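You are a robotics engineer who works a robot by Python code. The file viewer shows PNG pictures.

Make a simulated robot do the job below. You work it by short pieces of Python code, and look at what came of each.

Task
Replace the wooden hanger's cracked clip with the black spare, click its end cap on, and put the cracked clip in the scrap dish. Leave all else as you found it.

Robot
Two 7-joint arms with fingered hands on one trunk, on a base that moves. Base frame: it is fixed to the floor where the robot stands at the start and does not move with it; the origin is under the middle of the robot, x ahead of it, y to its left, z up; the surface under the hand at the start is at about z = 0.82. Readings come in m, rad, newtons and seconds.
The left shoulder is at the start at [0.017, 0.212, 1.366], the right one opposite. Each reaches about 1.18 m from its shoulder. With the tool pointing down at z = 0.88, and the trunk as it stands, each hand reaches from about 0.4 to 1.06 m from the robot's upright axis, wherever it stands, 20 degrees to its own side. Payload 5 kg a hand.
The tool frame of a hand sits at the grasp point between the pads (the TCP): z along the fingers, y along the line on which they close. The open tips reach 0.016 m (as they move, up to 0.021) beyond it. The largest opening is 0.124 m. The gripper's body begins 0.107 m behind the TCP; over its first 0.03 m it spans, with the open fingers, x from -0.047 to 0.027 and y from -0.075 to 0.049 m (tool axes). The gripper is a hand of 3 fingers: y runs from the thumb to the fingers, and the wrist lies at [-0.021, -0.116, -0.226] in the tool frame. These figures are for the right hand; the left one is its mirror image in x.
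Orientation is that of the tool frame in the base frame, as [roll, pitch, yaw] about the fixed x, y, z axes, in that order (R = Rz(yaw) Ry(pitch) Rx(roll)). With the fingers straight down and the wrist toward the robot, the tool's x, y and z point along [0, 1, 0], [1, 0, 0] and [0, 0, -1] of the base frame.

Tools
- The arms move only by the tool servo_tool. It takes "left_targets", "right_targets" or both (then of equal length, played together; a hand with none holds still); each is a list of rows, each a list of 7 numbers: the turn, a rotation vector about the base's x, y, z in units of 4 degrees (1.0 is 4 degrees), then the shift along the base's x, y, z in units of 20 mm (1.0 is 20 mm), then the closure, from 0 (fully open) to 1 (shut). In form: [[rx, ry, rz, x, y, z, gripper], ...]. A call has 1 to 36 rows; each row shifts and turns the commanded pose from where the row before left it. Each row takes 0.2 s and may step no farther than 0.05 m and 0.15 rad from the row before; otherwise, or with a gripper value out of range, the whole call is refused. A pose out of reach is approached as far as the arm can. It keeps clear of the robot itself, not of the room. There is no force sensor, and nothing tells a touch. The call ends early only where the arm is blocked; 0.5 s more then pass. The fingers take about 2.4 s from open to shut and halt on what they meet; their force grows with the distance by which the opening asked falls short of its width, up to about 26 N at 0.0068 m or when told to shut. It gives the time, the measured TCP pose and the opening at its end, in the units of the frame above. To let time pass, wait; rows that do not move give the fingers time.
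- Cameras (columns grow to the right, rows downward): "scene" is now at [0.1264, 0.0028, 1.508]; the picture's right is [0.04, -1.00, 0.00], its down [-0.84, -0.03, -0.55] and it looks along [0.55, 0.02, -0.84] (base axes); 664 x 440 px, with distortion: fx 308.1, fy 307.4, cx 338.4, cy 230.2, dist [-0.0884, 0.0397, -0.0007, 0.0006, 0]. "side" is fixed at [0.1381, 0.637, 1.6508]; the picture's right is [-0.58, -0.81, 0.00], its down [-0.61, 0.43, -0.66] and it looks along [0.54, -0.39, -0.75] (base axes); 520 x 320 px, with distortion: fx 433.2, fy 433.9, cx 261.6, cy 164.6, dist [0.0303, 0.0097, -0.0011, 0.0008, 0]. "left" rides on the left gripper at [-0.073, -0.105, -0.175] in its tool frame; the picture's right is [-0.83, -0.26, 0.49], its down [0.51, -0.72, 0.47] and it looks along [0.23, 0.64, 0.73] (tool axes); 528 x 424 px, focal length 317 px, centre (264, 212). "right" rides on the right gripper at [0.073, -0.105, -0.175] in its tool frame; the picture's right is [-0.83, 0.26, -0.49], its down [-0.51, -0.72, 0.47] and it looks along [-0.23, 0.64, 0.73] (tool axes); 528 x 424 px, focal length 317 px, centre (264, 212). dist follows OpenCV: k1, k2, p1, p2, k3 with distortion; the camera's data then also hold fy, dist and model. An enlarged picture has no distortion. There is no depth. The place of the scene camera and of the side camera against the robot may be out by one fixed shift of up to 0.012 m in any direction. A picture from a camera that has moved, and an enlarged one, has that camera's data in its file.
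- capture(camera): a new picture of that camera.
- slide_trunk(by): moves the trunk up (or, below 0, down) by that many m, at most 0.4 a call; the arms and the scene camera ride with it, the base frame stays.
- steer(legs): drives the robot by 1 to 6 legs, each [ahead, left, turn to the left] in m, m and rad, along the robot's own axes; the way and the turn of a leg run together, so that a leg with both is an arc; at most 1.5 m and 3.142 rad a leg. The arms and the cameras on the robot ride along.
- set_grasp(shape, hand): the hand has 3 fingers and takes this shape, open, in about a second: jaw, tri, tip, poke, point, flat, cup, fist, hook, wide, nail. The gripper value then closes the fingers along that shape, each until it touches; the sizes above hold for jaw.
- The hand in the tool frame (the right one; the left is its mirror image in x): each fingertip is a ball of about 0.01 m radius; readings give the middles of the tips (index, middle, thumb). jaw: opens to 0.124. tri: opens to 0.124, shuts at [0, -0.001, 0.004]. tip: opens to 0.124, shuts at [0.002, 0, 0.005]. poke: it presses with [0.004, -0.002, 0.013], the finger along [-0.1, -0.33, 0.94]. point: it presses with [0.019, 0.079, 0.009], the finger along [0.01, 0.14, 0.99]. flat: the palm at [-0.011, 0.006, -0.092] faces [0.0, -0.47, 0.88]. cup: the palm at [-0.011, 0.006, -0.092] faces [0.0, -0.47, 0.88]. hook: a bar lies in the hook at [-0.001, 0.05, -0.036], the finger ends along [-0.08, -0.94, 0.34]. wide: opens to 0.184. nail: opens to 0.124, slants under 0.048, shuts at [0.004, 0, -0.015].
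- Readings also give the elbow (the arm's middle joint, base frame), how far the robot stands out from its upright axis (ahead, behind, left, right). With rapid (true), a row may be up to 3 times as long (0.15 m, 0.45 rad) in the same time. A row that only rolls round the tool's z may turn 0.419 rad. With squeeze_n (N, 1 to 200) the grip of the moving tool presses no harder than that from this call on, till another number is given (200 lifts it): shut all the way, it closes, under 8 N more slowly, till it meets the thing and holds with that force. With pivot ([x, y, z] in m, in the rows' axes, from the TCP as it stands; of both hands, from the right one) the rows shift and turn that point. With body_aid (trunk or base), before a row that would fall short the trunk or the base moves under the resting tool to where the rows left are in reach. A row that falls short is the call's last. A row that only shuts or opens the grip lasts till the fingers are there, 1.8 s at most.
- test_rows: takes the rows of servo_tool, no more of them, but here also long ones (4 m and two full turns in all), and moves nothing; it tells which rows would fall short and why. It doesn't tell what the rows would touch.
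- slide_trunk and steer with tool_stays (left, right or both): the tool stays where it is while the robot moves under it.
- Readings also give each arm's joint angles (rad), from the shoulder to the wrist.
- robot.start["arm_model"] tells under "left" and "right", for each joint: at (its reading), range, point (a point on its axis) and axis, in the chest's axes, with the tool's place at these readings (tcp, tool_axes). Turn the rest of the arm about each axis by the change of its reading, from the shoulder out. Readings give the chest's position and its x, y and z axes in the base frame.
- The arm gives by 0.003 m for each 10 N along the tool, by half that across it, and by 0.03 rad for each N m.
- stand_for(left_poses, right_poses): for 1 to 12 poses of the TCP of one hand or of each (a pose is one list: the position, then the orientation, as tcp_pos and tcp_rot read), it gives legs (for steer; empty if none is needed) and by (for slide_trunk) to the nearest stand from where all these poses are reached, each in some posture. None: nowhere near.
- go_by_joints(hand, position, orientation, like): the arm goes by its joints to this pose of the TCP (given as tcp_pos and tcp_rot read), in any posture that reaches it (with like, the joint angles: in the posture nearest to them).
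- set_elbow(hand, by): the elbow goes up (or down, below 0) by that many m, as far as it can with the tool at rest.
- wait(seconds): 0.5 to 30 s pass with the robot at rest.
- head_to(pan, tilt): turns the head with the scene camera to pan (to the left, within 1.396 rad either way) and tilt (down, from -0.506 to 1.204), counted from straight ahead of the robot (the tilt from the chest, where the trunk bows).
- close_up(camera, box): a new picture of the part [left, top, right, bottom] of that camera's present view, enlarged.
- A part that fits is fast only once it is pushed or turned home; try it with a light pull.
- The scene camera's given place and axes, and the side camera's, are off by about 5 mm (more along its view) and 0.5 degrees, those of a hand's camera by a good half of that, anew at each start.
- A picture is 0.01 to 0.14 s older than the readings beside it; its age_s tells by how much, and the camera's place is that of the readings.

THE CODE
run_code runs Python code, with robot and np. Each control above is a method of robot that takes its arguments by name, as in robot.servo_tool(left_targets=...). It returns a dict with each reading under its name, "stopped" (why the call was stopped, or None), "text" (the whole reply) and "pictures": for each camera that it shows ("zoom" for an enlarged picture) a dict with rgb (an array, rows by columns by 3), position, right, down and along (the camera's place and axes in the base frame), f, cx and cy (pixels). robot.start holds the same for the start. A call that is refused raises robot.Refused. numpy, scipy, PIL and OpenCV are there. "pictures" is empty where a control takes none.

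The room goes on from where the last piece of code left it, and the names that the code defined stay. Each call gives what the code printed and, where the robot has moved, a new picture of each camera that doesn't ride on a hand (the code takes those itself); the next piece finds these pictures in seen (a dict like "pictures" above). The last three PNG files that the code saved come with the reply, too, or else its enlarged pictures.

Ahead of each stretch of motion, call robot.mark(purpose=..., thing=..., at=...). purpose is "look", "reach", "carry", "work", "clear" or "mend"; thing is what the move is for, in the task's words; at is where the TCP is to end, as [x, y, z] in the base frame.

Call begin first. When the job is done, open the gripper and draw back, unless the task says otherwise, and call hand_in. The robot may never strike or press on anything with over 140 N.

Request:
begin()

```text
The code runs in /workdir/runs/start0.
time_s: 0.0
left_tcp_pos: [0.7969, 0.2321, 0.993]
left_tcp_rot: [3.141, 0.001, 1.572]
left_grip_width: 0.1236
left_shape: jaw
left_fingertips: [[-0.0089, 0.0705, 0.0038], [0.0155, 0.071, 0.0053], [-0.0006, -0.0714, 0.0021]]
left_joint angles: [0.845, 0.485, -0.45, 1.635, 0.447, -1.443, 0.431]
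left_elbow: [0.3075, 0.4225, 1.0485]
right_tcp_pos: [0.6216, -0.2717, 0.98]
right_tcp_rot: [3.14, 0.0, 1.571]
right_grip_width: 0.1235
right_shape: jaw
right_fingertips: [[0.0086, 0.0715, 0.0036], [-0.0168, 0.0718, 0.0049], [0.0001, -0.0721, 0.0021]]
right_joint angles: [0.433, 0.443, -0.105, 2.1, 0.361, -1.628, 0.304]
right_elbow: [0.1626, -0.4141, 0.9569]
trunk travel left (down, up): [-0.549, 0.014]
robot x, y, heading: [0.0011, -0.0019, -0.004]
stands out: [0.893, 0.26, 0.513, 0.497]
chest position: [-0.0037, 0.0004, 1.3699]
chest axes: [[0.984, 0.0, -0.1782], [0.0, 1.0, 0.0], [0.1782, 0.0, 0.984]]
head pan, tilt: [0.035, 0.991]
at 0 s; pictures: scene, side
```

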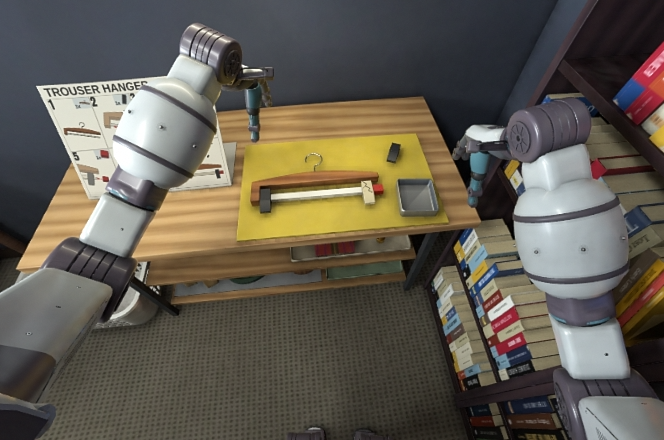

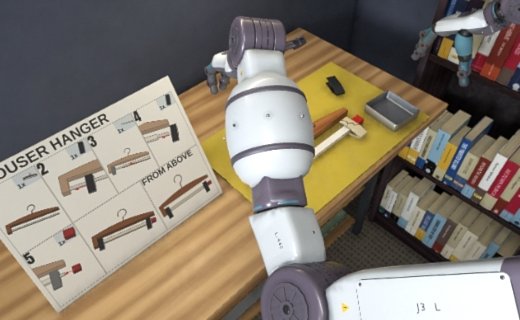

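```python
import numpy as np, cv2
from PIL import Image
def save(p,name):
    Image.fromarray(p['rgb']).save(name)
print(robot.start.keys())
r=robot.close_up(camera='scene',box=[235,125,455,245]); z1=r['pictures']['zoom']; save(z1,'a.png'); print({k:v for k,v in z1.items() if k!='rgb'}, z1['rgb'].shape)
r=robot.close_up(camera='side',box=[0,70,230,320]); save(r['pictures']['zoom'],'b.png')
r=robot.close_up(camera='side',box=[290,60,440,180]); save(r['pictures']['zoom'],'c.png')
print(r['text'])
```

```text
dict_keys(['stopped', 'text', 'time_s', 'left_tcp_pos', 'left_tcp_rot', 'left_grip_width', 'left_shape', 'left_fingertips', 'left_joint angles', 'left_elbow', 'right_tcp_pos', 'right_tcp_rot', 'right_grip_width', 'right_shape', 'right_fingertips', 'right_joint angles', 'right_elbow', 'trunk travel left (down, up)', 'robot x, y, heading', 'stands out', 'chest position', 'chest axes', 'head pan, tilt', 'pictures', 'arm_model'])
{'position': array([0.1264, 0.0028, 1.508 ]), 'right': array([ 0.0355, -0.9994,  0.    ]), 'down': array([-0.8364, -0.0297, -0.5473]), 'along': array([ 0.5469,  0.0194, -0.837 ]), 'f': 911.6, 'cx': 311.9, 'cy': 357.1, 'age_s': 0.034} (441, 664, 3)
2.69 times; it has an f, cx and cy of its own
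at 0 s; pictures: a.png, b.png, c.png
```

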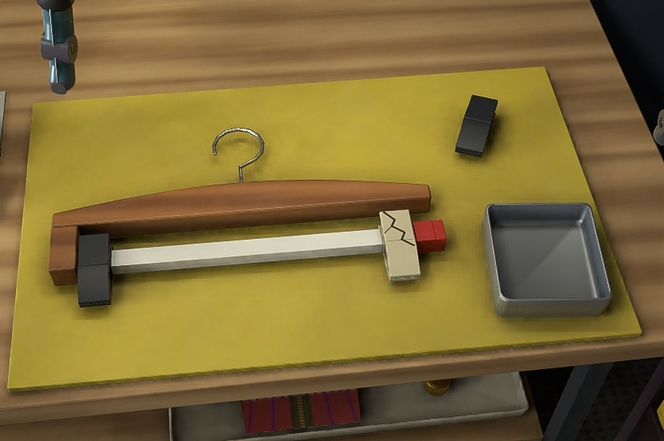

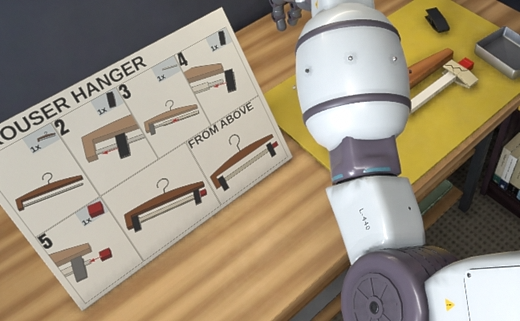

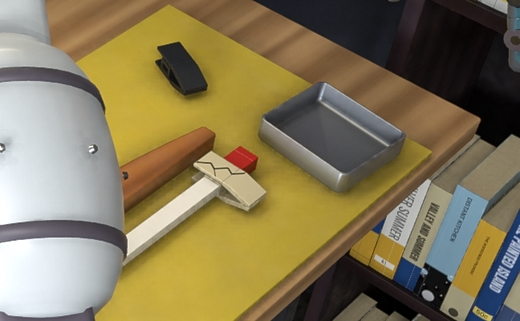

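```python
r=robot.close_up(camera='side',box=[20,90,190,195]); save(r['pictures']['zoom'],'a.png')
r=robot.close_up(camera='side',box=[0,170,200,310]); save(r['pictures']['zoom'],'b.png')
r=robot.close_up(camera='side',box=[20,215,110,300]); save(r['pictures']['zoom'],'c.png')
```

```text
at 0 s; pictures: a.png, b.png, c.png
```

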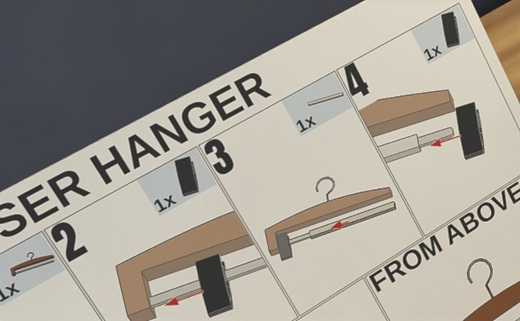

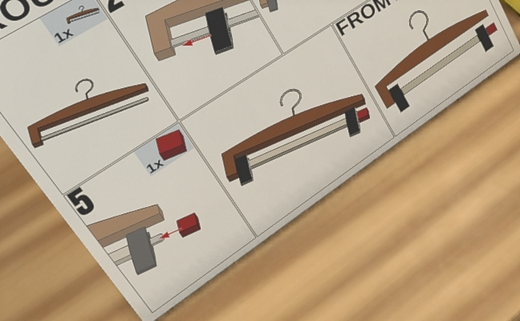

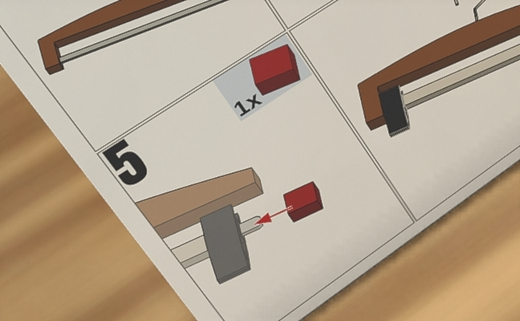

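```python
P={}
r=robot.close_up(camera='scene',box=[335,140,445,220]); P['s1']=r['pictures']['zoom']; save(P['s1'],'a.png')
r=robot.close_up(camera='side',box=[310,100,395,155]); P['d1']=r['pictures']['zoom']; save(P['d1'],'b.png')
r=robot.close_up(camera='side',box=[295,60,380,115]); P['d2']=r['pictures']['zoom']; save(P['d2'],'c.png')
for k in P: print(k,{a:b for a,b in P[k].items() if a!='rgb'},P[k]['rgb'].shape)
```

```text
s1 {'position': array([0.1264, 0.0028, 1.508 ]), 'right': array([ 0.0355, -0.9994,  0.    ]), 'down': array([-0.8364, -0.0297, -0.5473]), 'along': array([ 0.5469,  0.0194, -0.837 ]), 'f': 1663.4, 'cx': 48.7, 'cy': 495.7, 'age_s': 0.034} (441, 664, 3)
d1 {'position': array([0.1381, 0.637 , 1.6508]), 'right': array([-0.5808, -0.814 ,  0.    ]), 'down': array([-0.6082,  0.434 , -0.6647]), 'along': array([ 0.5411, -0.3861, -0.7471]), 'f': 2535.1, 'cx': -270.3, 'cy': 376.6, 'age_s': 0.034} (321, 520, 3)
d2 {'position': array([0.1381, 0.637 , 1.6508]), 'right': array([-0.5808, -0.814 ,  0.    ]), 'down': array([-0.6082,  0.434 , -0.6647]), 'along': array([ 0.5411, -0.3861, -0.7471]), 'f': 2535.1, 'cx': -182.7, 'cy': 609.2, 'age_s': 0.034} (321, 520, 3)
at 0 s; pictures: a.png, b.png, c.png
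```

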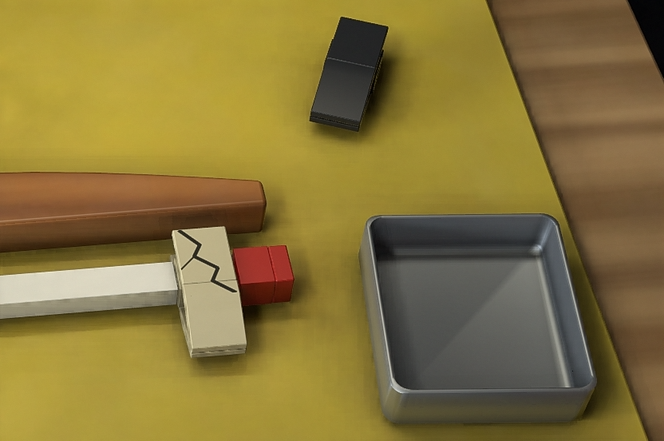

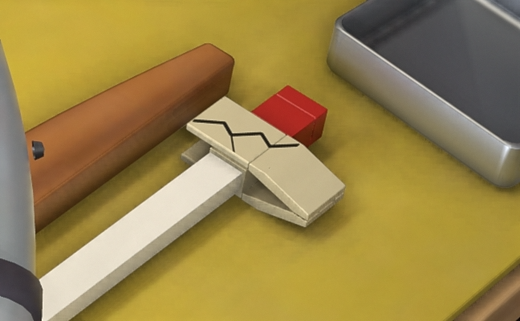

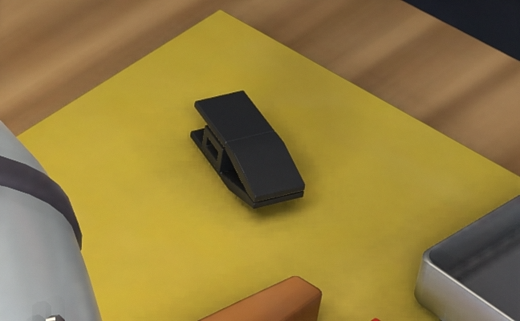

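```python
r=robot.capture(camera='right'); P['r0']=r['pictures']['right']; save(P['r0'],'a.png')
r=robot.capture(camera='left'); P['l0']=r['pictures']['left']; save(P['l0'],'b.png')
r=robot.close_up(camera='scene',box=[240,145,345,220]); P['s2']=r['pictures']['zoom']; save(P['s2'],'c.png')
for k in ['r0','l0','s2']: print(k,{a:b for a,b in P[k].items() if a!='rgb'},P[k]['rgb'].shape)
print(robot.start['arm_model'])
```

```text
r0 {'position': array([ 0.5181, -0.1982,  1.1566]), 'right': array([ 0.2629, -0.8293,  0.4931]), 'down': array([-0.7212, -0.5084, -0.4706]), 'along': array([ 0.641 , -0.2319, -0.7317]), 'f': 317.2, 'cx': 264.0, 'cy': 212.0, 'age_s': 0.013} (424, 528, 3)
l0 {'position': array([0.6915, 0.159 , 1.168 ]), 'right': array([-0.2621, -0.8301, -0.4921]), 'down': array([-0.721 ,  0.5074, -0.4719]), 'along': array([ 0.6415,  0.2311, -0.7315]), 'f': 317.2, 'cx': 264.0, 'cy': 212.0, 'age_s': 0.027} (424, 528, 3)
s2 {'position': array([0.1264, 0.0028, 1.508 ]), 'right': array([ 0.0355, -0.9994,  0.    ]), 'down': array([-0.8364, -0.0297, -0.5473]), 'along': array([ 0.5469,  0.0194, -0.837 ]), 'f': 1776.8, 'cx': 601.1, 'cy': 499.5, 'age_s': 0.034} (441, 664, 3)
{'left': {'at': [0.84544, 0.4845, -0.45082, 1.63485, 0.44628, -1.44339, 0.43127], 'range': [[-1.15192, 2.96706], [-0.40143, 2.56563], [-2.56563, 2.56563], [0.03491, 2.51327], [-2.86234, 2.86234], [-2.00713, 2.00713], [-3.00197, 3.00197]], 'point': [[0.02, 0.1279, 0.0], [0.02, 0.2117, 0.0], [0.115, 0.2786, -0.0842], [0.3637, 0.4207, -0.2615], [0.4887, 0.3779, -0.1999], [0.7004, 0.2534, -0.0271], [0.7408, 0.2534, -0.0645]], 'axis': [[0.0, -1.0, 0.0], [0.6633, 0.0, 0.7483], [-0.6622, -0.4658, 0.587], [0.0247, -0.7965, -0.6041], [-0.705, 0.4146, -0.5754], [-0.2837, -0.9084, -0.307], [-0.7343, -0.0001, 0.6788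]], 'slides': [False, False, False, False, False, False, False], 'tcp': [0.8545, 0.2321, -0.2284], 'tool_axes': [[-0.0001, 1.0, 0.0], [0.984, 0.0001, 0.178], [0.178, 0.0, -0.984]]}, 'right': {'at': [0.43267, 0.44262, -0.10524, 2.09998, 0.36198, -1.62874, 0.30351], 'range': [[-1.15192, 2.96706], [-0.40143, 2.56563], [-2.56563, 2.56563], [0.03491, 2.51327], [-2.86234, 2.86234], [-2.00713, 2.00713], [-3.00197, 3.00197]], 'point': [[0.02, -0.128, 0.0], [0.02, -0.2117, 0.0], [0.0744, -0.2732, -0.1177], [0.2344, -0.4132, -0.3789], [0.3482, -0.3826, -0.2932], [0.5297, -0.2931, -0.0713], [0.5701, -0.2931, -0.1086]], 'axis': [[0.0, -1.0, 0.0], [-0.9078, 0.0, -0.4194], [0.379, -0.4283, -0.8203], [-0.0832, -0.8986, 0.4307], [0.6044, 0.2982, 0.7388], [0.2028, -0.9544, 0.2193], [0.7342, 0.0, -0.6789]], 'slides': [False, False, False, False, False, False, False], 'tcp': [0.6838, -0.2717, -0.2726], 'tool_axes': [[0.0001, 1.0, 0.0001], [0.9841, -0.0001, 0.1778], [0.1778, 0.0001, -0.9841]]}}
at 0 s; pictures: a.png, b.png, c.png
```

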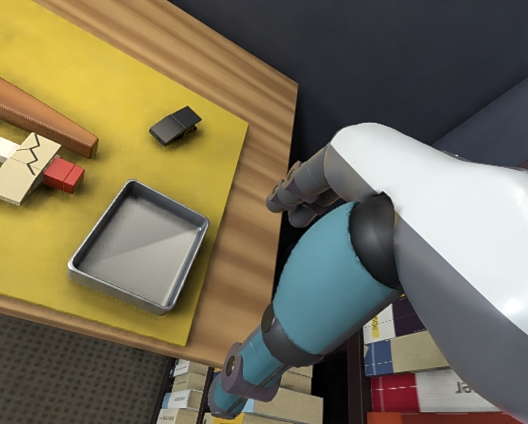

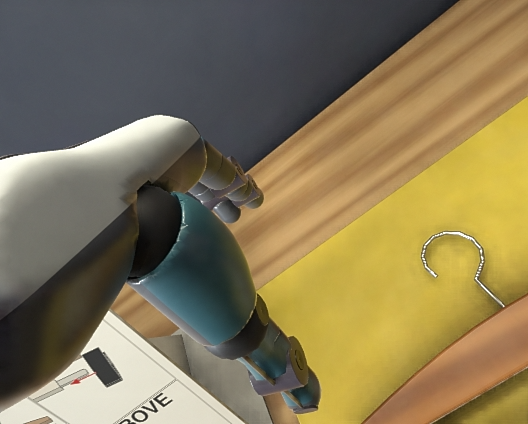

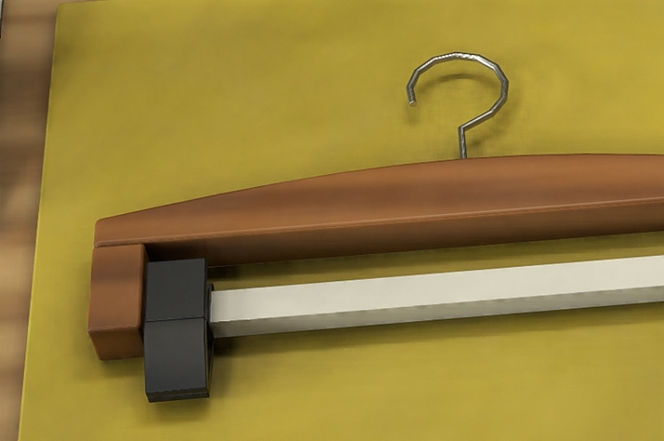

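```python
r=robot.close_up(camera='right',box=[0,120,110,210]); P['r1']=r['pictures']['zoom']; save(P['r1'],'a.png')
r=robot.close_up(camera='right',box=[130,90,220,160]); P['r2']=r['pictures']['zoom']; save(P['r2'],'b.png')
r=robot.close_up(camera='right',box=[50,160,250,350]); P['r3']=r['pictures']['zoom']; save(P['r3'],'c.png')
for k in ['r1','r2','r3']: print(k,{a:b for a,b in P[k].items() if a!='rgb'},P[k]['rgb'].shape)
```

```text
r1 {'position': array([ 0.5181, -0.1982,  1.1566]), 'right': array([ 0.2629, -0.8293,  0.4931]), 'down': array([-0.7212, -0.5084, -0.4706]), 'along': array([ 0.641 , -0.2319, -0.7317]), 'f': 1494.2, 'cx': 1243.7, 'cy': 433.4, 'age_s': 0.013} (424, 528, 3)
r2 {'position': array([ 0.5181, -0.1982,  1.1566]), 'right': array([ 0.2629, -0.8293,  0.4931]), 'down': array([-0.7212, -0.5084, -0.4706]), 'along': array([ 0.641 , -0.2319, -0.7317]), 'f': 1860.7, 'cx': 786.1, 'cy': 722.4, 'age_s': 0.013} (424, 528, 3)
r3 {'position': array([ 0.5181, -0.1982,  1.1566]), 'right': array([ 0.2629, -0.8293,  0.4931]), 'down': array([-0.7212, -0.5084, -0.4706]), 'along': array([ 0.641 , -0.2319, -0.7317]), 'f': 707.8, 'cx': 518.4, 'cy': 116.0, 'age_s': 0.013} (424, 528, 3)
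at 0 s; pictures: a.png, b.png, c.png
```

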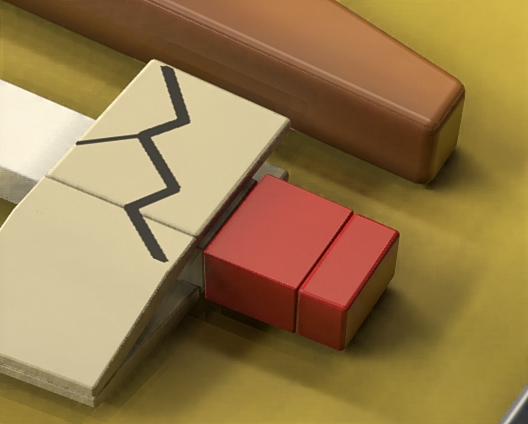

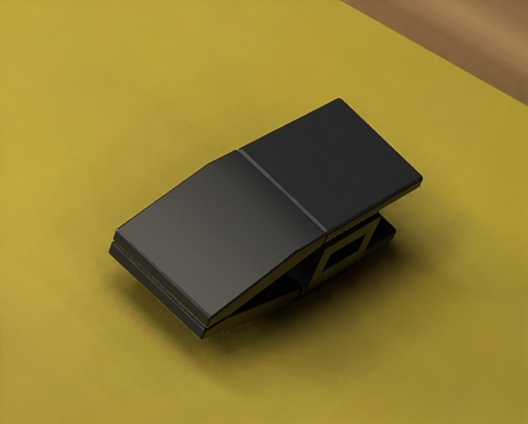

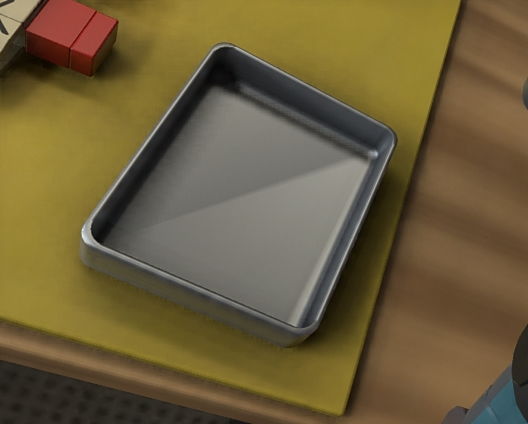

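```python
def ray(p,u,v):
    d=p['along']+p['right']*(u-p['cx'])/p['f']+p['down']*(v-p['cy'])/p['f']
    return np.array(p['position']),d/np.linalg.norm(d)
def proj(p,X):
    d=np.array(X)-p['position']; z=d@p['along']
    return np.stack([p['cx']+p['f']*(d@p['right'])/z,p['cy']+p['f']*(d@p['down'])/z],-1)
def onz(p,u,v,z):
    o,d=ray(p,u,v); return o+d*(z-o[2])/d[2]
def tri(obs):
    A=np.zeros((3,3));b=np.zeros(3)
    rs=[ray(P[k],*uv) for k,uv in obs.items()]
    for o,d in rs:
        M=np.eye(3)-np.outer(d,d);A+=M;b+=M@o
    X=np.linalg.solve(A,b)
    return X,[round(1000*np.linalg.norm(np.cross(X-o,d)),1) for o,d in rs]
np.set_printoptions(precision=4,suppress=True,linewidth=160)
O={'A':dict(s1=(173,230),d1=(186,122),r1=(152,60)),
'B':dict(s1=(225,226),d1=(225,96),r1=(291,121)),
'C':dict(s1=(183,284),d1=(247,165),r1=(48,177)),
'D':dict(s1=(238,281),d1=(287,137),r1=(195,237)),
'E':dict(s1=(246,345),d1=(345,186),r1=(94,390)),
'F':dict(s1=(192,349),d1=(305,216)),
'capFR':dict(s1=(286,245),d1=(288,85),r1=(399,231)),
'capNR':dict(s1=(294,279),d1=(327,109),r1=(346,309)),
'capNRb':dict(s1=(291,301),d1=(322,136),r1=(343,350)),
'sA':dict(s1=(341,17),d2=(195,101),r2=(339,98)),
'sB':dict(s1=(388,26),d2=(243,91),r2=(423,177)),
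'sC':dict(s1=(326,58),d2=(226,144),r2=(238,149)),
'sD':dict(s1=(376,67),d2=(276,132),r2=(326,233)),
'sE':dict(s1=(360,121),d2=(304,184),r2=(208,317)),
'sF':dict(s1=(311,111),d2=(254,197),r2=(116,230)),
'woodFR':dict(s1=(262,181),d1=(210,43),r1=(464,81)),
'woodNR':dict(s1=(266,203),d1=(235,59),r1=(431,127)),
'woodNRb':dict(s1=(263,231),r1=(426,184)),
}
for k,o in O.items():
    X,e=tri(o); print(k,X,e, 'sr',tri({a:b for a,b in o.items() if a[0]!='d'})[0] if len(o)==3 else '')
```

```text
A [ 0.7204 -0.0403  0.8518] [np.float64(3.1), np.float64(2.1), np.float64(4.6)] sr [ 0.7152 -0.042   0.8572]
B [ 0.724  -0.0676  0.8517] [np.float64(3.4), np.float64(1.6), np.float64(4.2)] sr [ 0.7185 -0.0691  0.8578]
C [ 0.6848 -0.0453  0.8504] [np.float64(3.2), np.float64(1.6), np.float64(3.9)] sr [ 0.6803 -0.0471  0.8562]
D [ 0.6875 -0.0728  0.8513] [np.float64(3.2), np.float64(1.7), np.float64(3.3)] sr [ 0.6818 -0.0746  0.859 ]
E [ 0.6527 -0.0775  0.8438] [np.float64(2.2), np.float64(1.9), np.float64(3.3)] sr [ 0.6487 -0.0788  0.8492]
F [ 0.6537 -0.0513  0.8402] [np.float64(0.6), np.float64(0.6)] sr 
capFR [ 0.7138 -0.0989  0.85  ] [np.float64(3.3), np.float64(1.7), np.float64(3.9)] sr [ 0.7069 -0.1003  0.8583]
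capNR [ 0.6909 -0.1021  0.85  ] [np.float64(3.1), np.float64(1.9), np.float64(3.9)] sr [ 0.6845 -0.1035  0.8582]
capNRb [ 0.6905 -0.1025  0.8332] [np.float64(2.9), np.float64(1.8), np.float64(3.4)] sr [ 0.6842 -0.1038  0.8418]
sA [ 0.8883 -0.1377  0.8506] [np.float64(4.4), np.float64(1.1), np.float64(5.2)] sr [ 0.8802 -0.1379  0.8568]
sB [ 0.881  -0.1641  0.8505] [np.float64(4.8), np.float64(0.8), np.float64(5.1)] sr [ 0.871  -0.1637  0.8588]
sC [ 0.8532 -0.1275  0.8507] [np.float64(4.4), np.float64(0.7), np.float64(4.6)] sr [ 0.8466 -0.1279  0.8565]
sD [ 0.8451 -0.1543  0.8517] [np.float64(5.1), np.float64(1.0), np.float64(5.0)] sr [ 0.8334 -0.1542  0.8624]
sE [ 0.8111 -0.1442  0.8441] [np.float64(4.3), np.float64(1.7), np.float64(5.2)] sr [ 0.7985 -0.1444  0.8562]
sF [ 0.8191 -0.1179  0.8431] [np.float64(4.1), np.float64(1.4), np.float64(4.9)] sr [ 0.8096 -0.1187  0.8519]
woodFR [ 0.7559 -0.0872  0.8527] [np.float64(3.7), np.float64(1.4), np.float64(3.7)] sr [ 0.7485 -0.0887  0.8611]
woodNR [ 0.7404 -0.0891  0.8525] [np.float64(3.6), np.float64(1.5), np.float64(3.9)] sr [ 0.7333 -0.0905  0.8604]
woodNRb [ 0.7333 -0.0912  0.8395] [np.float64(2.7), np.float64(2.7)] sr
at 0 s; pictures: none, as the robot has not moved
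```

```python
def zoom(cam,box,key=None):
    r=robot.close_up(camera=cam,box=[int(b) for b in box]); p=r['pictures']['zoom']; p['cam']=cam
    if key: P[key]=p
    return p
def show(p,name,box=None,s=2,pts=None,lines=None,gain=1.0,grid=True):
    im=p['rgb']
    if gain!=1.0: im=(255*(im/255.)**(1/gain)).astype(np.uint8)
    if box is None: box=[0,0,im.shape[1],im.shape[0]]
    x0,y0,x1,y1=box
    im=cv2.resize(np.ascontiguousarray(im[y0:y1,x0:x1]),None,fx=s,fy=s,interpolation=cv2.INTER_CUBIC)
    T=lambda q:(int(round((q[0]-x0+.5)*s-.5)),int(round((q[1]-y0+.5)*s-.5)))
    if grid:
        st=50 if (x1-x0)>260 else 20
        for x in range((x0//st+1)*st,x1,st):
            a=T((x,y0));cv2.line(im,(a[0],0),(a[0],8),(0,255,255),1);cv2.putText(im,str(x),(a[0]-12,20),0,0.4,(0,255,255),1)
        for y in range((y0//st+1)*st,y1,st):
            a=T((x0,y));cv2.line(im,(0,a[1]),(8,a[1]),(0,255,255),1);cv2.putText(im,str(y),(10,a[1]+4),0,0.4,(0,255,255),1)
    for q in (pts if pts is not None else []):
        cv2.drawMarker(im,T(q),(0,255,0),cv2.MARKER_CROSS,7,1)
    for a,b in (lines if lines is not None else []):
        cv2.line(im,T(a),T(b),(0,255,0),1,cv2.LINE_AA)
    Image.fromarray(im).save(name)
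zoom('side',[50,235,110,285],'card5'); show(P['card5'],'a.png',grid=False)
zoom('side',[135,115,195,165],'card4'); show(P['card4'],'b.png',grid=False)
show(P['r2'],'c.png',box=[90,80,450,360],s=3,gain=2.2)
```

```text
at 0 s; pictures: a.png, b.png, c.png
```

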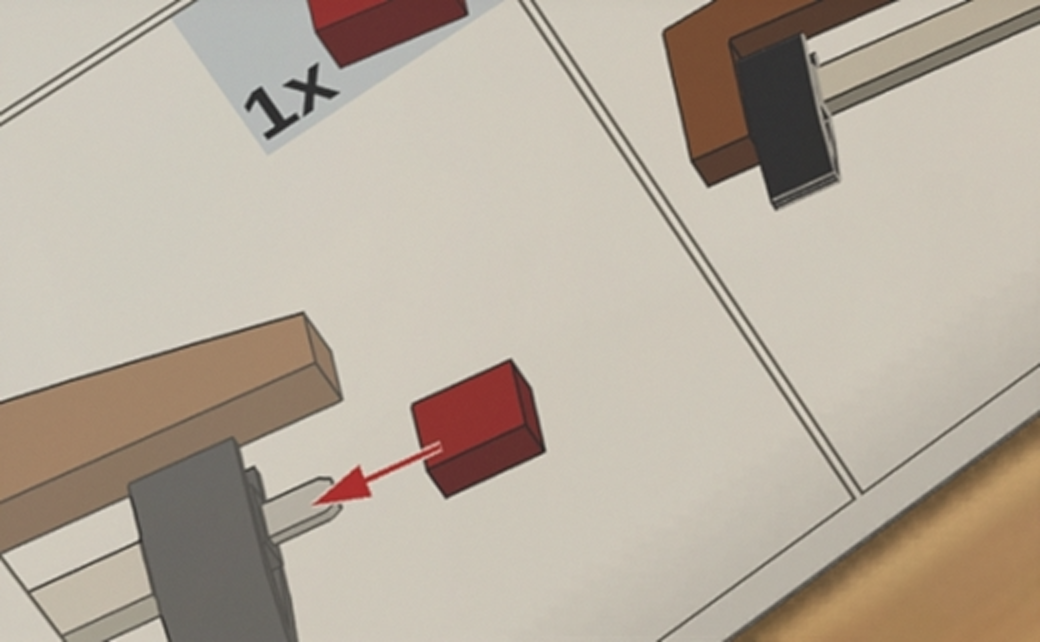

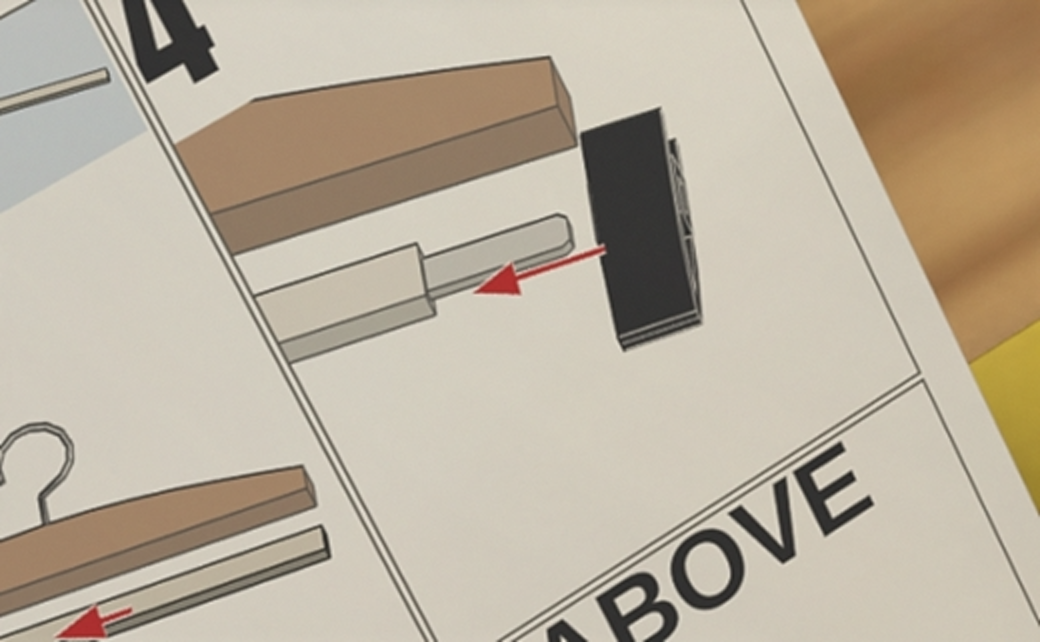

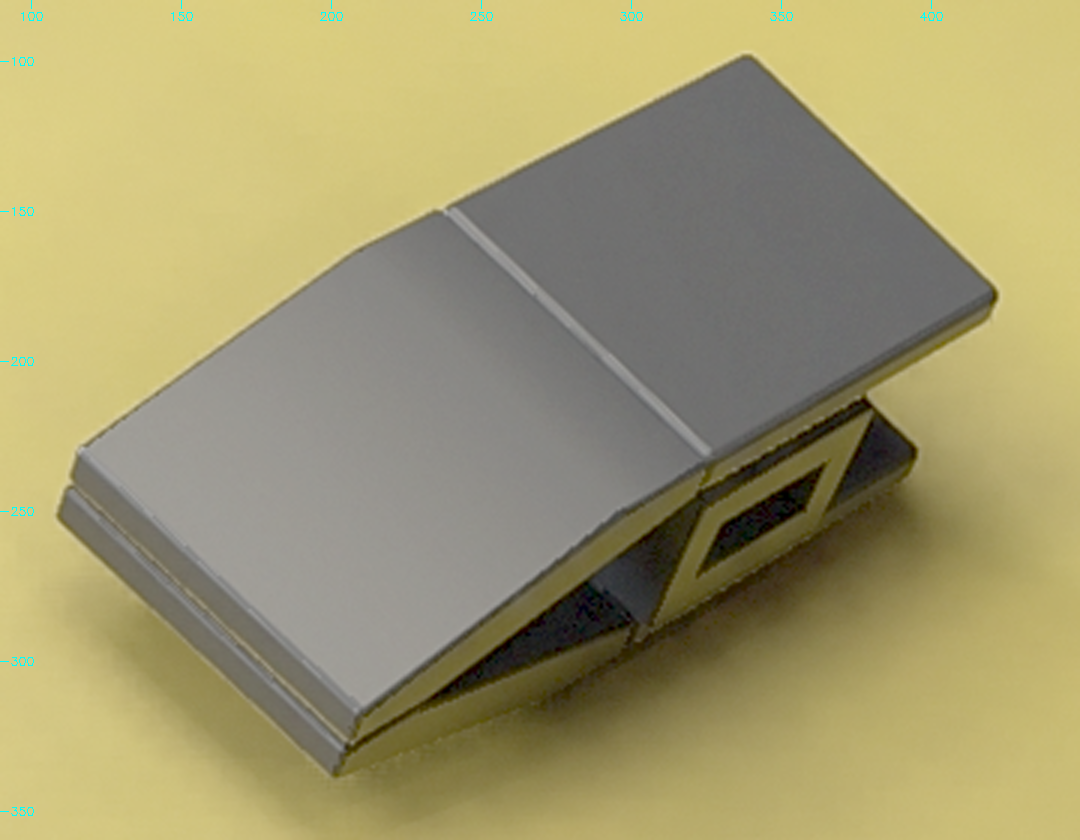

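```python
zoom('scene',[225,90,465,250],'sw'); show(P['sw'],'a.png')
zoom('right',[0,60,300,380],'rw'); show(P['rw'],'b.png')
zoom('side',[190,50,450,260],'dw'); show(P['dw'],'c.png')
```

```text
at 0 s; pictures: a.png, b.png, c.png
```

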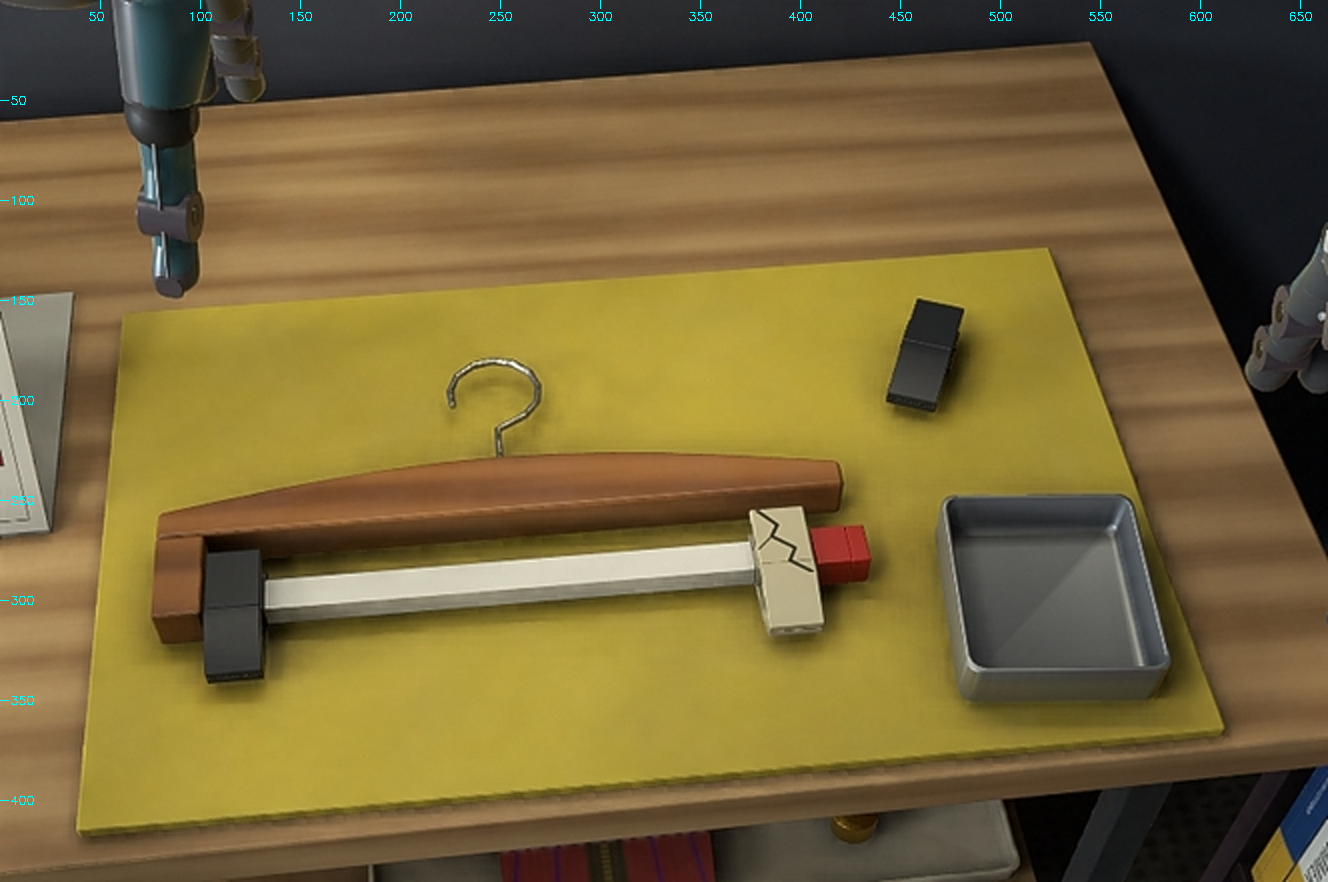

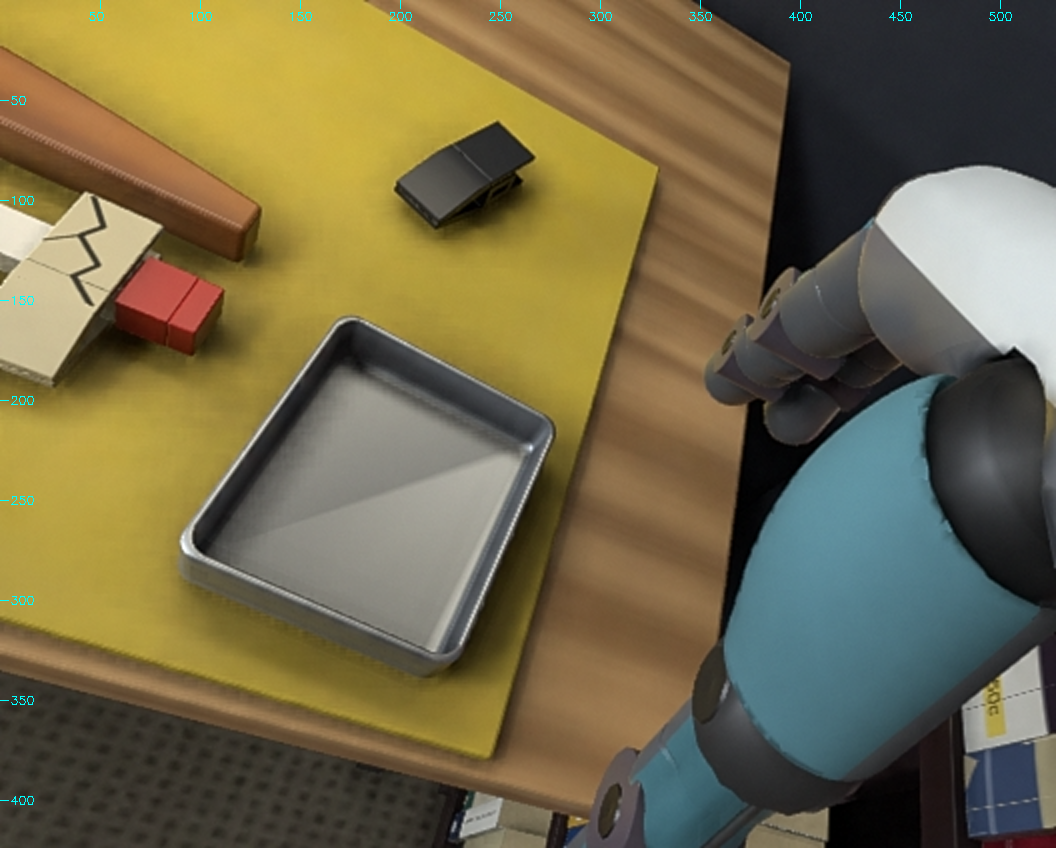

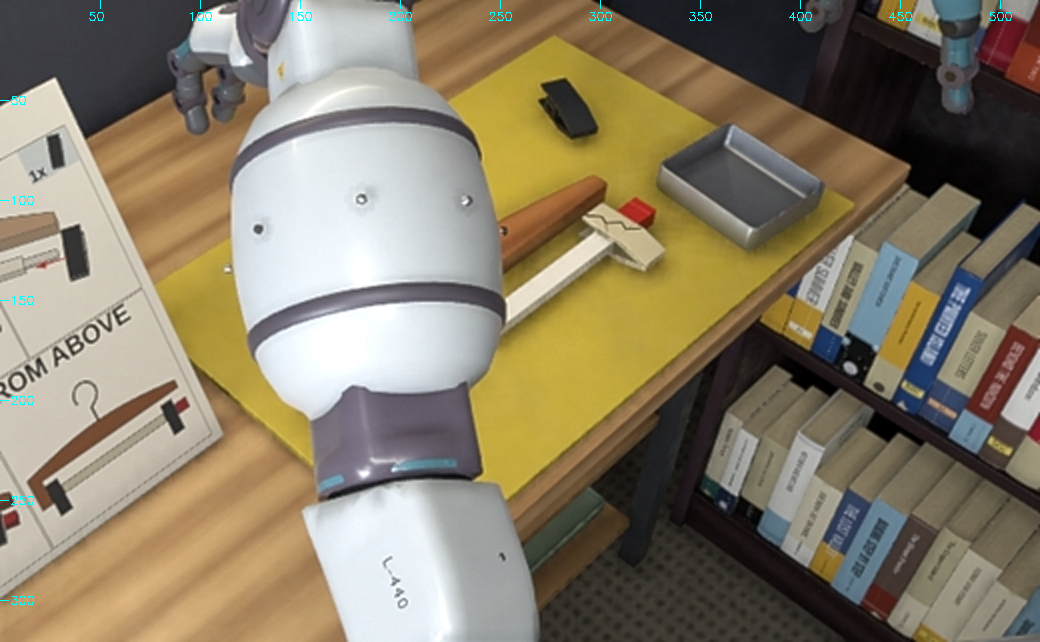

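```python
from scipy.spatial.transform import Rotation as Rot
from scipy.optimize import least_squares
for k,c in dict(s1='scene',s2='scene',d1='side',d2='side',r0='right',r1='right',r2='right',r3='right',l0='left').items(): P[k]['cam']=c
O.update({
'matFR':dict(sw=(524,124),rw=(329,83.5),dw=(277,17.5)),
'matNR':dict(sw=(611.5,364),rw=(246.5,376),dw=(427,102)),
'matFL':dict(sw=(61.5,156.5),l0=(244,297)),
'tabFR':dict(sw=(545,21),rw=(395,32)),
'hooktip':dict(s2=(412,103),l0=(436,276)),
'hookbend':dict(s2=(462,128),l0=(477,279)),
'lthumb':dict(sw=(87.5,137)),
'rthumb':dict(dw=(479,50)),
'lidx':dict(dw=(98,60)),
})
O['matFL']=dict(sw=(61.5,156.5))
del O['woodNRb']
CAMS=['scene','side','right','left']
cal={c:np.zeros(6) for c in CAMS}
def corr(p,c=None):
    c=cal[p['cam']] if c is None else c
    Rm=np.stack([p['right'],p['down'],p['along']],1)
    U,_,Vt=np.linalg.svd(Rm); Rm=U@Vt
    R2=Rm@Rot.from_rotvec(c[3:]).as_matrix()
    q=dict(p); q['position']=np.array(p['position'])+Rm@c[:3]; q['right'],q['down'],q['along']=R2.T
    return q
def Rof(rpy): return Rot.from_euler('xyz',rpy).as_matrix()
st=robot.start
def tipsw(s,h): return np.array(s[h+'_tcp_pos'])+np.array(s[h+'_fingertips'])@Rof(s[h+'_tcp_rot']).T
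known={'lthumb':(tipsw(st,'left')[2],0.002),'rthumb':(tipsw(st,'right')[2],0.002),'lidx':(tipsw(st,'left')[1],0.003)}
levels=[['matFR','matNR','matFL'],['A','B','C','D','sA','sB','sC','sD']]
def BA(O,verbose=True):
    names=list(O)
    X0=[]
    for n in names:
        if n in known: X0.append(known[n][0])
        elif len(O[n])>1: X0.append(tri(O[n])[0])
        else: k,uv=list(O[n].items())[0]; X0.append(onz(P[k],*uv,0.825))
    def res(x,ret=False):
        cs={c:x[6*i:6*i+6] for i,c in enumerate(CAMS)}; X=dict(zip(names,x[24:].reshape(-1,3)))
        Q={k:corr(P[k],cs[P[k]['cam']]) for k in {k for n in names for k in O[n]}}
        r=[];det={}
        for n in names:
            for k,uv in O[n].items():
                e=proj(Q[k],X[n])-uv; det[n,k]=e
                sig=1.5+0.0004*Q[k]['f']/np.linalg.norm(X[n]-Q[k]['position'])*0.7
                r+=list(e/sig)
            if n in known: r+=list((X[n]-known[n][0])/known[n][1])
        for c in CAMS:
            sp,sr=(0.008,0.006) if c in('scene','side') else (0.002,0.0035)
            r+=list(cs[c][:3]/sp)+list(cs[c][3:]/sr)
        for L in levels:
            zs=np.array([X[n][2] for n in L if n in X]); r+=list((zs-zs.mean())/0.0006)
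        return (cs,X,det) if ret else np.array(r)
    s=least_squares(res,np.r_[np.zeros(24),np.ravel(X0)],loss='soft_l1',x_scale=0.001)
    cs,X,det=res(s.x,True)
    if verbose:
        for c in CAMS: print(c,cs[c])
        for n in names: print(n,X[n],{k:np.round(det[n,k],1).tolist() for k in O[n]})
    return cs,X
cs,X=BA(O); cal.update(cs)
S=corr(P['sw'])
zt=X['A'][2]
for n,uv in dict(woodLF=(80,258),woodLN=(78,269),postNL=(76,307),postNR=(101,306),w1=(150,262),w2=(250,255),w3=(350,247),f1=(150,241),f2=(200,233),f3=(250,228),f4=(300,226),lclipA=(103,276),lclipB=(130,275),lclipC=(102,304),lclipD=(131,302.5),dishFL=(470,248),dishFR=(565,247),dishNL=(482,336),dishNR=(585,334)).items(): print(n,onz(S,*uv,zt))
for n,uv in dict(slFL=(134,289),slNL=(133,303),slFR=(376,270.5),slNR=(377,284)).items(): print(n,onz(S,*uv,zt-0.006))
```

```text
scene [-0.0004  0.0017  0.0105 -0.0042 -0.0005  0.0017]
side [ 0.0035  0.0034  0.0039 -0.0005  0.0002 -0.001 ]
right [ 0.0007  0.0004 -0.0007 -0.0003  0.0004  0.0005]
left [-0.0002  0.0002  0.     -0.0002 -0.0002  0.0001]
A [ 0.7175 -0.04    0.8482] {'s1': [-0.3, 0.9], 'd1': [0.4, 2.3], 'r1': [0.9, -0.9]}
B [ 0.7213 -0.0675  0.8482] {'s1': [0.5, 0.7], 'd1': [-0.4, 0.6], 'r1': [0.3, -0.4]}
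C [ 0.6819 -0.0452  0.8478] {'s1': [0.3, 0.5], 'd1': [0.8, -1.0], 'r1': [-0.4, -0.9]}
D [ 0.6851 -0.0723  0.8481] {'s1': [-1.3, -0.4], 'd1': [-0.5, -1.1], 'r1': [0.0, 1.5]}
E [ 0.6504 -0.0773  0.8402] {'s1': [1.0, -0.7], 'd1': [-0.2, 0.8], 'r1': [-0.2, -0.1]}
F [ 0.6475 -0.0498  0.8394] {'s1': [0.1, -0.5], 'd1': [0.1, 0.4]}
capFR [ 0.7112 -0.0986  0.8466] {'s1': [0.0, -0.1], 'd1': [-0.0, -0.0], 'r1': [-0.0, 0.1]}
capNR [ 0.6885 -0.1019  0.8464] {'s1': [0.3, 0.2], 'd1': [0.2, 0.4], 'r1': [0.1, -0.4]}
capNRb [ 0.6883 -0.1022  0.8297] {'s1': [-0.0, -0.5], 'd1': [-0.3, -0.3], 'r1': [-0.2, 0.6]}
sA [ 0.884  -0.1374  0.848 ] {'s1': [0.2, -0.4], 'd2': [0.3, 0.6], 'r2': [0.1, -0.4]}
sB [ 0.8767 -0.1636  0.848 ] {'s1': [0.1, 0.4], 'd2': [0.2, -0.4], 'r2': [-0.1, -0.3]}
sC [ 0.8495 -0.1275  0.848 ] {'s1': [1.2, 0.2], 'd2': [-0.3, -1.0], 'r2': [-0.9, -0.0]}
sD [ 0.8418 -0.1539  0.8482] {'s1': [-0.5, 1.5], 'd2': [-0.8, -0.6], 'r2': [0.5, 0.3]}
sE [ 0.8076 -0.1439  0.841 ] {'s1': [-0.5, 0.5], 'd2': [0.7, 1.1], 'r2': [0.9, -1.0]}
sF [ 0.8157 -0.1177  0.8401] {'s1': [-0.1, 0.1], 'd2': [0.3, 0.6], 'r2': [0.3, -0.4]}
woodFR [ 0.7531 -0.0869  0.8499] {'s1': [-0.9, -0.6], 'd1': [-0.4, -1.7], 'r1': [-0.4, 1.6]}
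woodNR [ 0.7376 -0.0888  0.8493] {'s1': [-0.3, -0.1], 'd1': [-0.3, -0.8], 'r1': [-0.2, 0.6]}
matFR [ 0.9603 -0.2253  0.8239] {'sw': [-0.2, -0.3], 'rw': [0.1, 0.5], 'dw': [-0.2, 0.3]}
matNR [ 0.605  -0.2751  0.8239] {'sw': [0.0, -0.8], 'rw': [-0.2, 0.8], 'dw': [-0.6, -0.2]}
matFL [0.8835 0.3305 0.8239] {'sw': [0.0, -0.0]}
tabFR [ 1.1835 -0.2793  0.8175] {'sw': [0.3, -0.3], 'rw': [-0.5, 0.1]}
hooktip [0.7972 0.1247 0.8403] {'s2': [0.2, -0.1], 'l0': [-0.2, 0.3]}
hookbend [0.7796 0.0976 0.8409] {'s2': [-0.1, 0.0], 'l0': [0.1, -0.1]}
lthumb [0.725  0.2314 0.9903] {'sw': [-0.0, -0.5]}
rthumb [ 0.5499 -0.2715  0.9779] {'dw': [0.3, 0.2]}
lidx [0.8698 0.2487 0.9891] {'dw': [1.0, 0.7]}
woodLF [0.7036 0.2684 0.8482]
woodLN [0.6885 0.2676 0.8482]
postNL [0.6387 0.2601 0.8482]
postNR [0.6408 0.2353 0.8482]
w1 [0.7005 0.1944 0.8482]
w2 [0.7136 0.0911 0.8482]
w3 [ 0.7283 -0.0136  0.8482]
f1 [0.7298 0.1986 0.8482]
f2 [0.743  0.1468 0.8482]
f3 [0.7521 0.094  0.8482]
f4 [0.7568 0.0405 0.8482]
lclipA [0.6799 0.2401 0.8482]
lclipB [0.6822 0.2125 0.8482]
lclipC [0.6434 0.2347 0.8482]
lclipD [0.6463 0.2059 0.8482]
dishFL [ 0.7311 -0.14    0.8482]
dishFR [ 0.7358 -0.2401  0.8482]
dishNL [ 0.6161 -0.1438  0.8482]
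dishNR [ 0.6219 -0.2447  0.8482]
slFL [0.6687 0.2074 0.8422]
slNL [0.6504 0.2056 0.8422]
slFR [ 0.7019 -0.0412  0.8422]
slNR [ 0.6837 -0.0421  0.8422]
at 0 s; pictures: none, as the robot has not moved
```

```python
def cP(k): return corr(P[k])
def ctri(obs):
    A=np.zeros((3,3));b=np.zeros(3)
    rs=[ray(cP(k),*uv) for k,uv in obs.items()]
    for o,d in rs:
        M=np.eye(3)-np.outer(d,d);A+=M;b+=M@o
    X=np.linalg.solve(A,b)
    return X,[round(float(1000*np.linalg.norm(np.cross(X-o,d))),1) for o,d in rs]
print('dishFL',ctri(dict(s1=(370,218),r3=(220,44),dw=(329,83))))
print('dishFR',ctri(dict(s1=(553,217),r3=(395,135),dw=(364,63))))
print('dishNL',ctri(dict(s1=(394,392),r3=(84,240),dw=(373,115))))
print('dishNR',ctri(dict(s1=(592,390),r3=(312,333),dw=(412,92))))
zoom('scene',[400,0,664,440],'sb'); show(P['sb'],'a.png')
zoom('side',[340,0,520,320],'db'); show(P['db'],'b.png')
zoom('scene',[20,40,290,240],'sc'); show(P['sc'],'c.png')
TH=np.radians(7.6)
R0=np.array([[0,1,0],[1,0,0],[0,0,-1.]]).T
def Rz(a): return Rot.from_rotvec([0,0,a]).as_matrix()
def row(p0,Ra,p1,Rb,g):
    rv=Rot.from_matrix(Rb@Ra.T).as_rotvec()
    return [float(v) for v in np.r_[rv/np.radians(4),(np.array(p1)-p0)/0.02,g]]
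p0=np.array(st['right_tcp_pos']);Ra=Rof(st['right_tcp_rot'])
for yaw in (0,90,-90):
    Rb=Rz(TH+np.radians(yaw))@R0
    r=robot.test_rows(right_targets=[row(p0,Ra,[0.68,-0.08,0.9],Rb,0.5),row(np.zeros(3),Rb,[0,0,-0.06],Rb,0.5)])
    print(yaw,r['text'])
```

```text
dishFL (array([ 0.7262, -0.1412,  0.851 ]), [1.3, 1.2, 0.7])
dishFR (array([ 0.7311, -0.2369,  0.8498]), [1.1, 0.6, 0.6])
dishNL (array([ 0.6189, -0.1463,  0.847 ]), [1.0, 3.0, 3.8])
dishNR (array([ 0.6201, -0.2423,  0.8521]), [1.4, 0.3, 1.1])
0 every row is in reach
right fingertips at the last pose, as now bent (base frame): [[0.749, -0.062, 0.836], [0.753, -0.086, 0.835], [0.608, -0.09, 0.838]]
90 every row is in reach
right fingertips at the last pose, as now bent (base frame): [[0.661, -0.011, 0.836], [0.686, -0.007, 0.835], [0.689, -0.151, 0.838]]
-90 every row is in reach
right fingertips at the last pose, as now bent (base frame): [[0.698, -0.149, 0.836], [0.673, -0.154, 0.835], [0.67, -0.009, 0.838]]
at 0 s; pictures: scene, side, a.png, b.png, c.png
```

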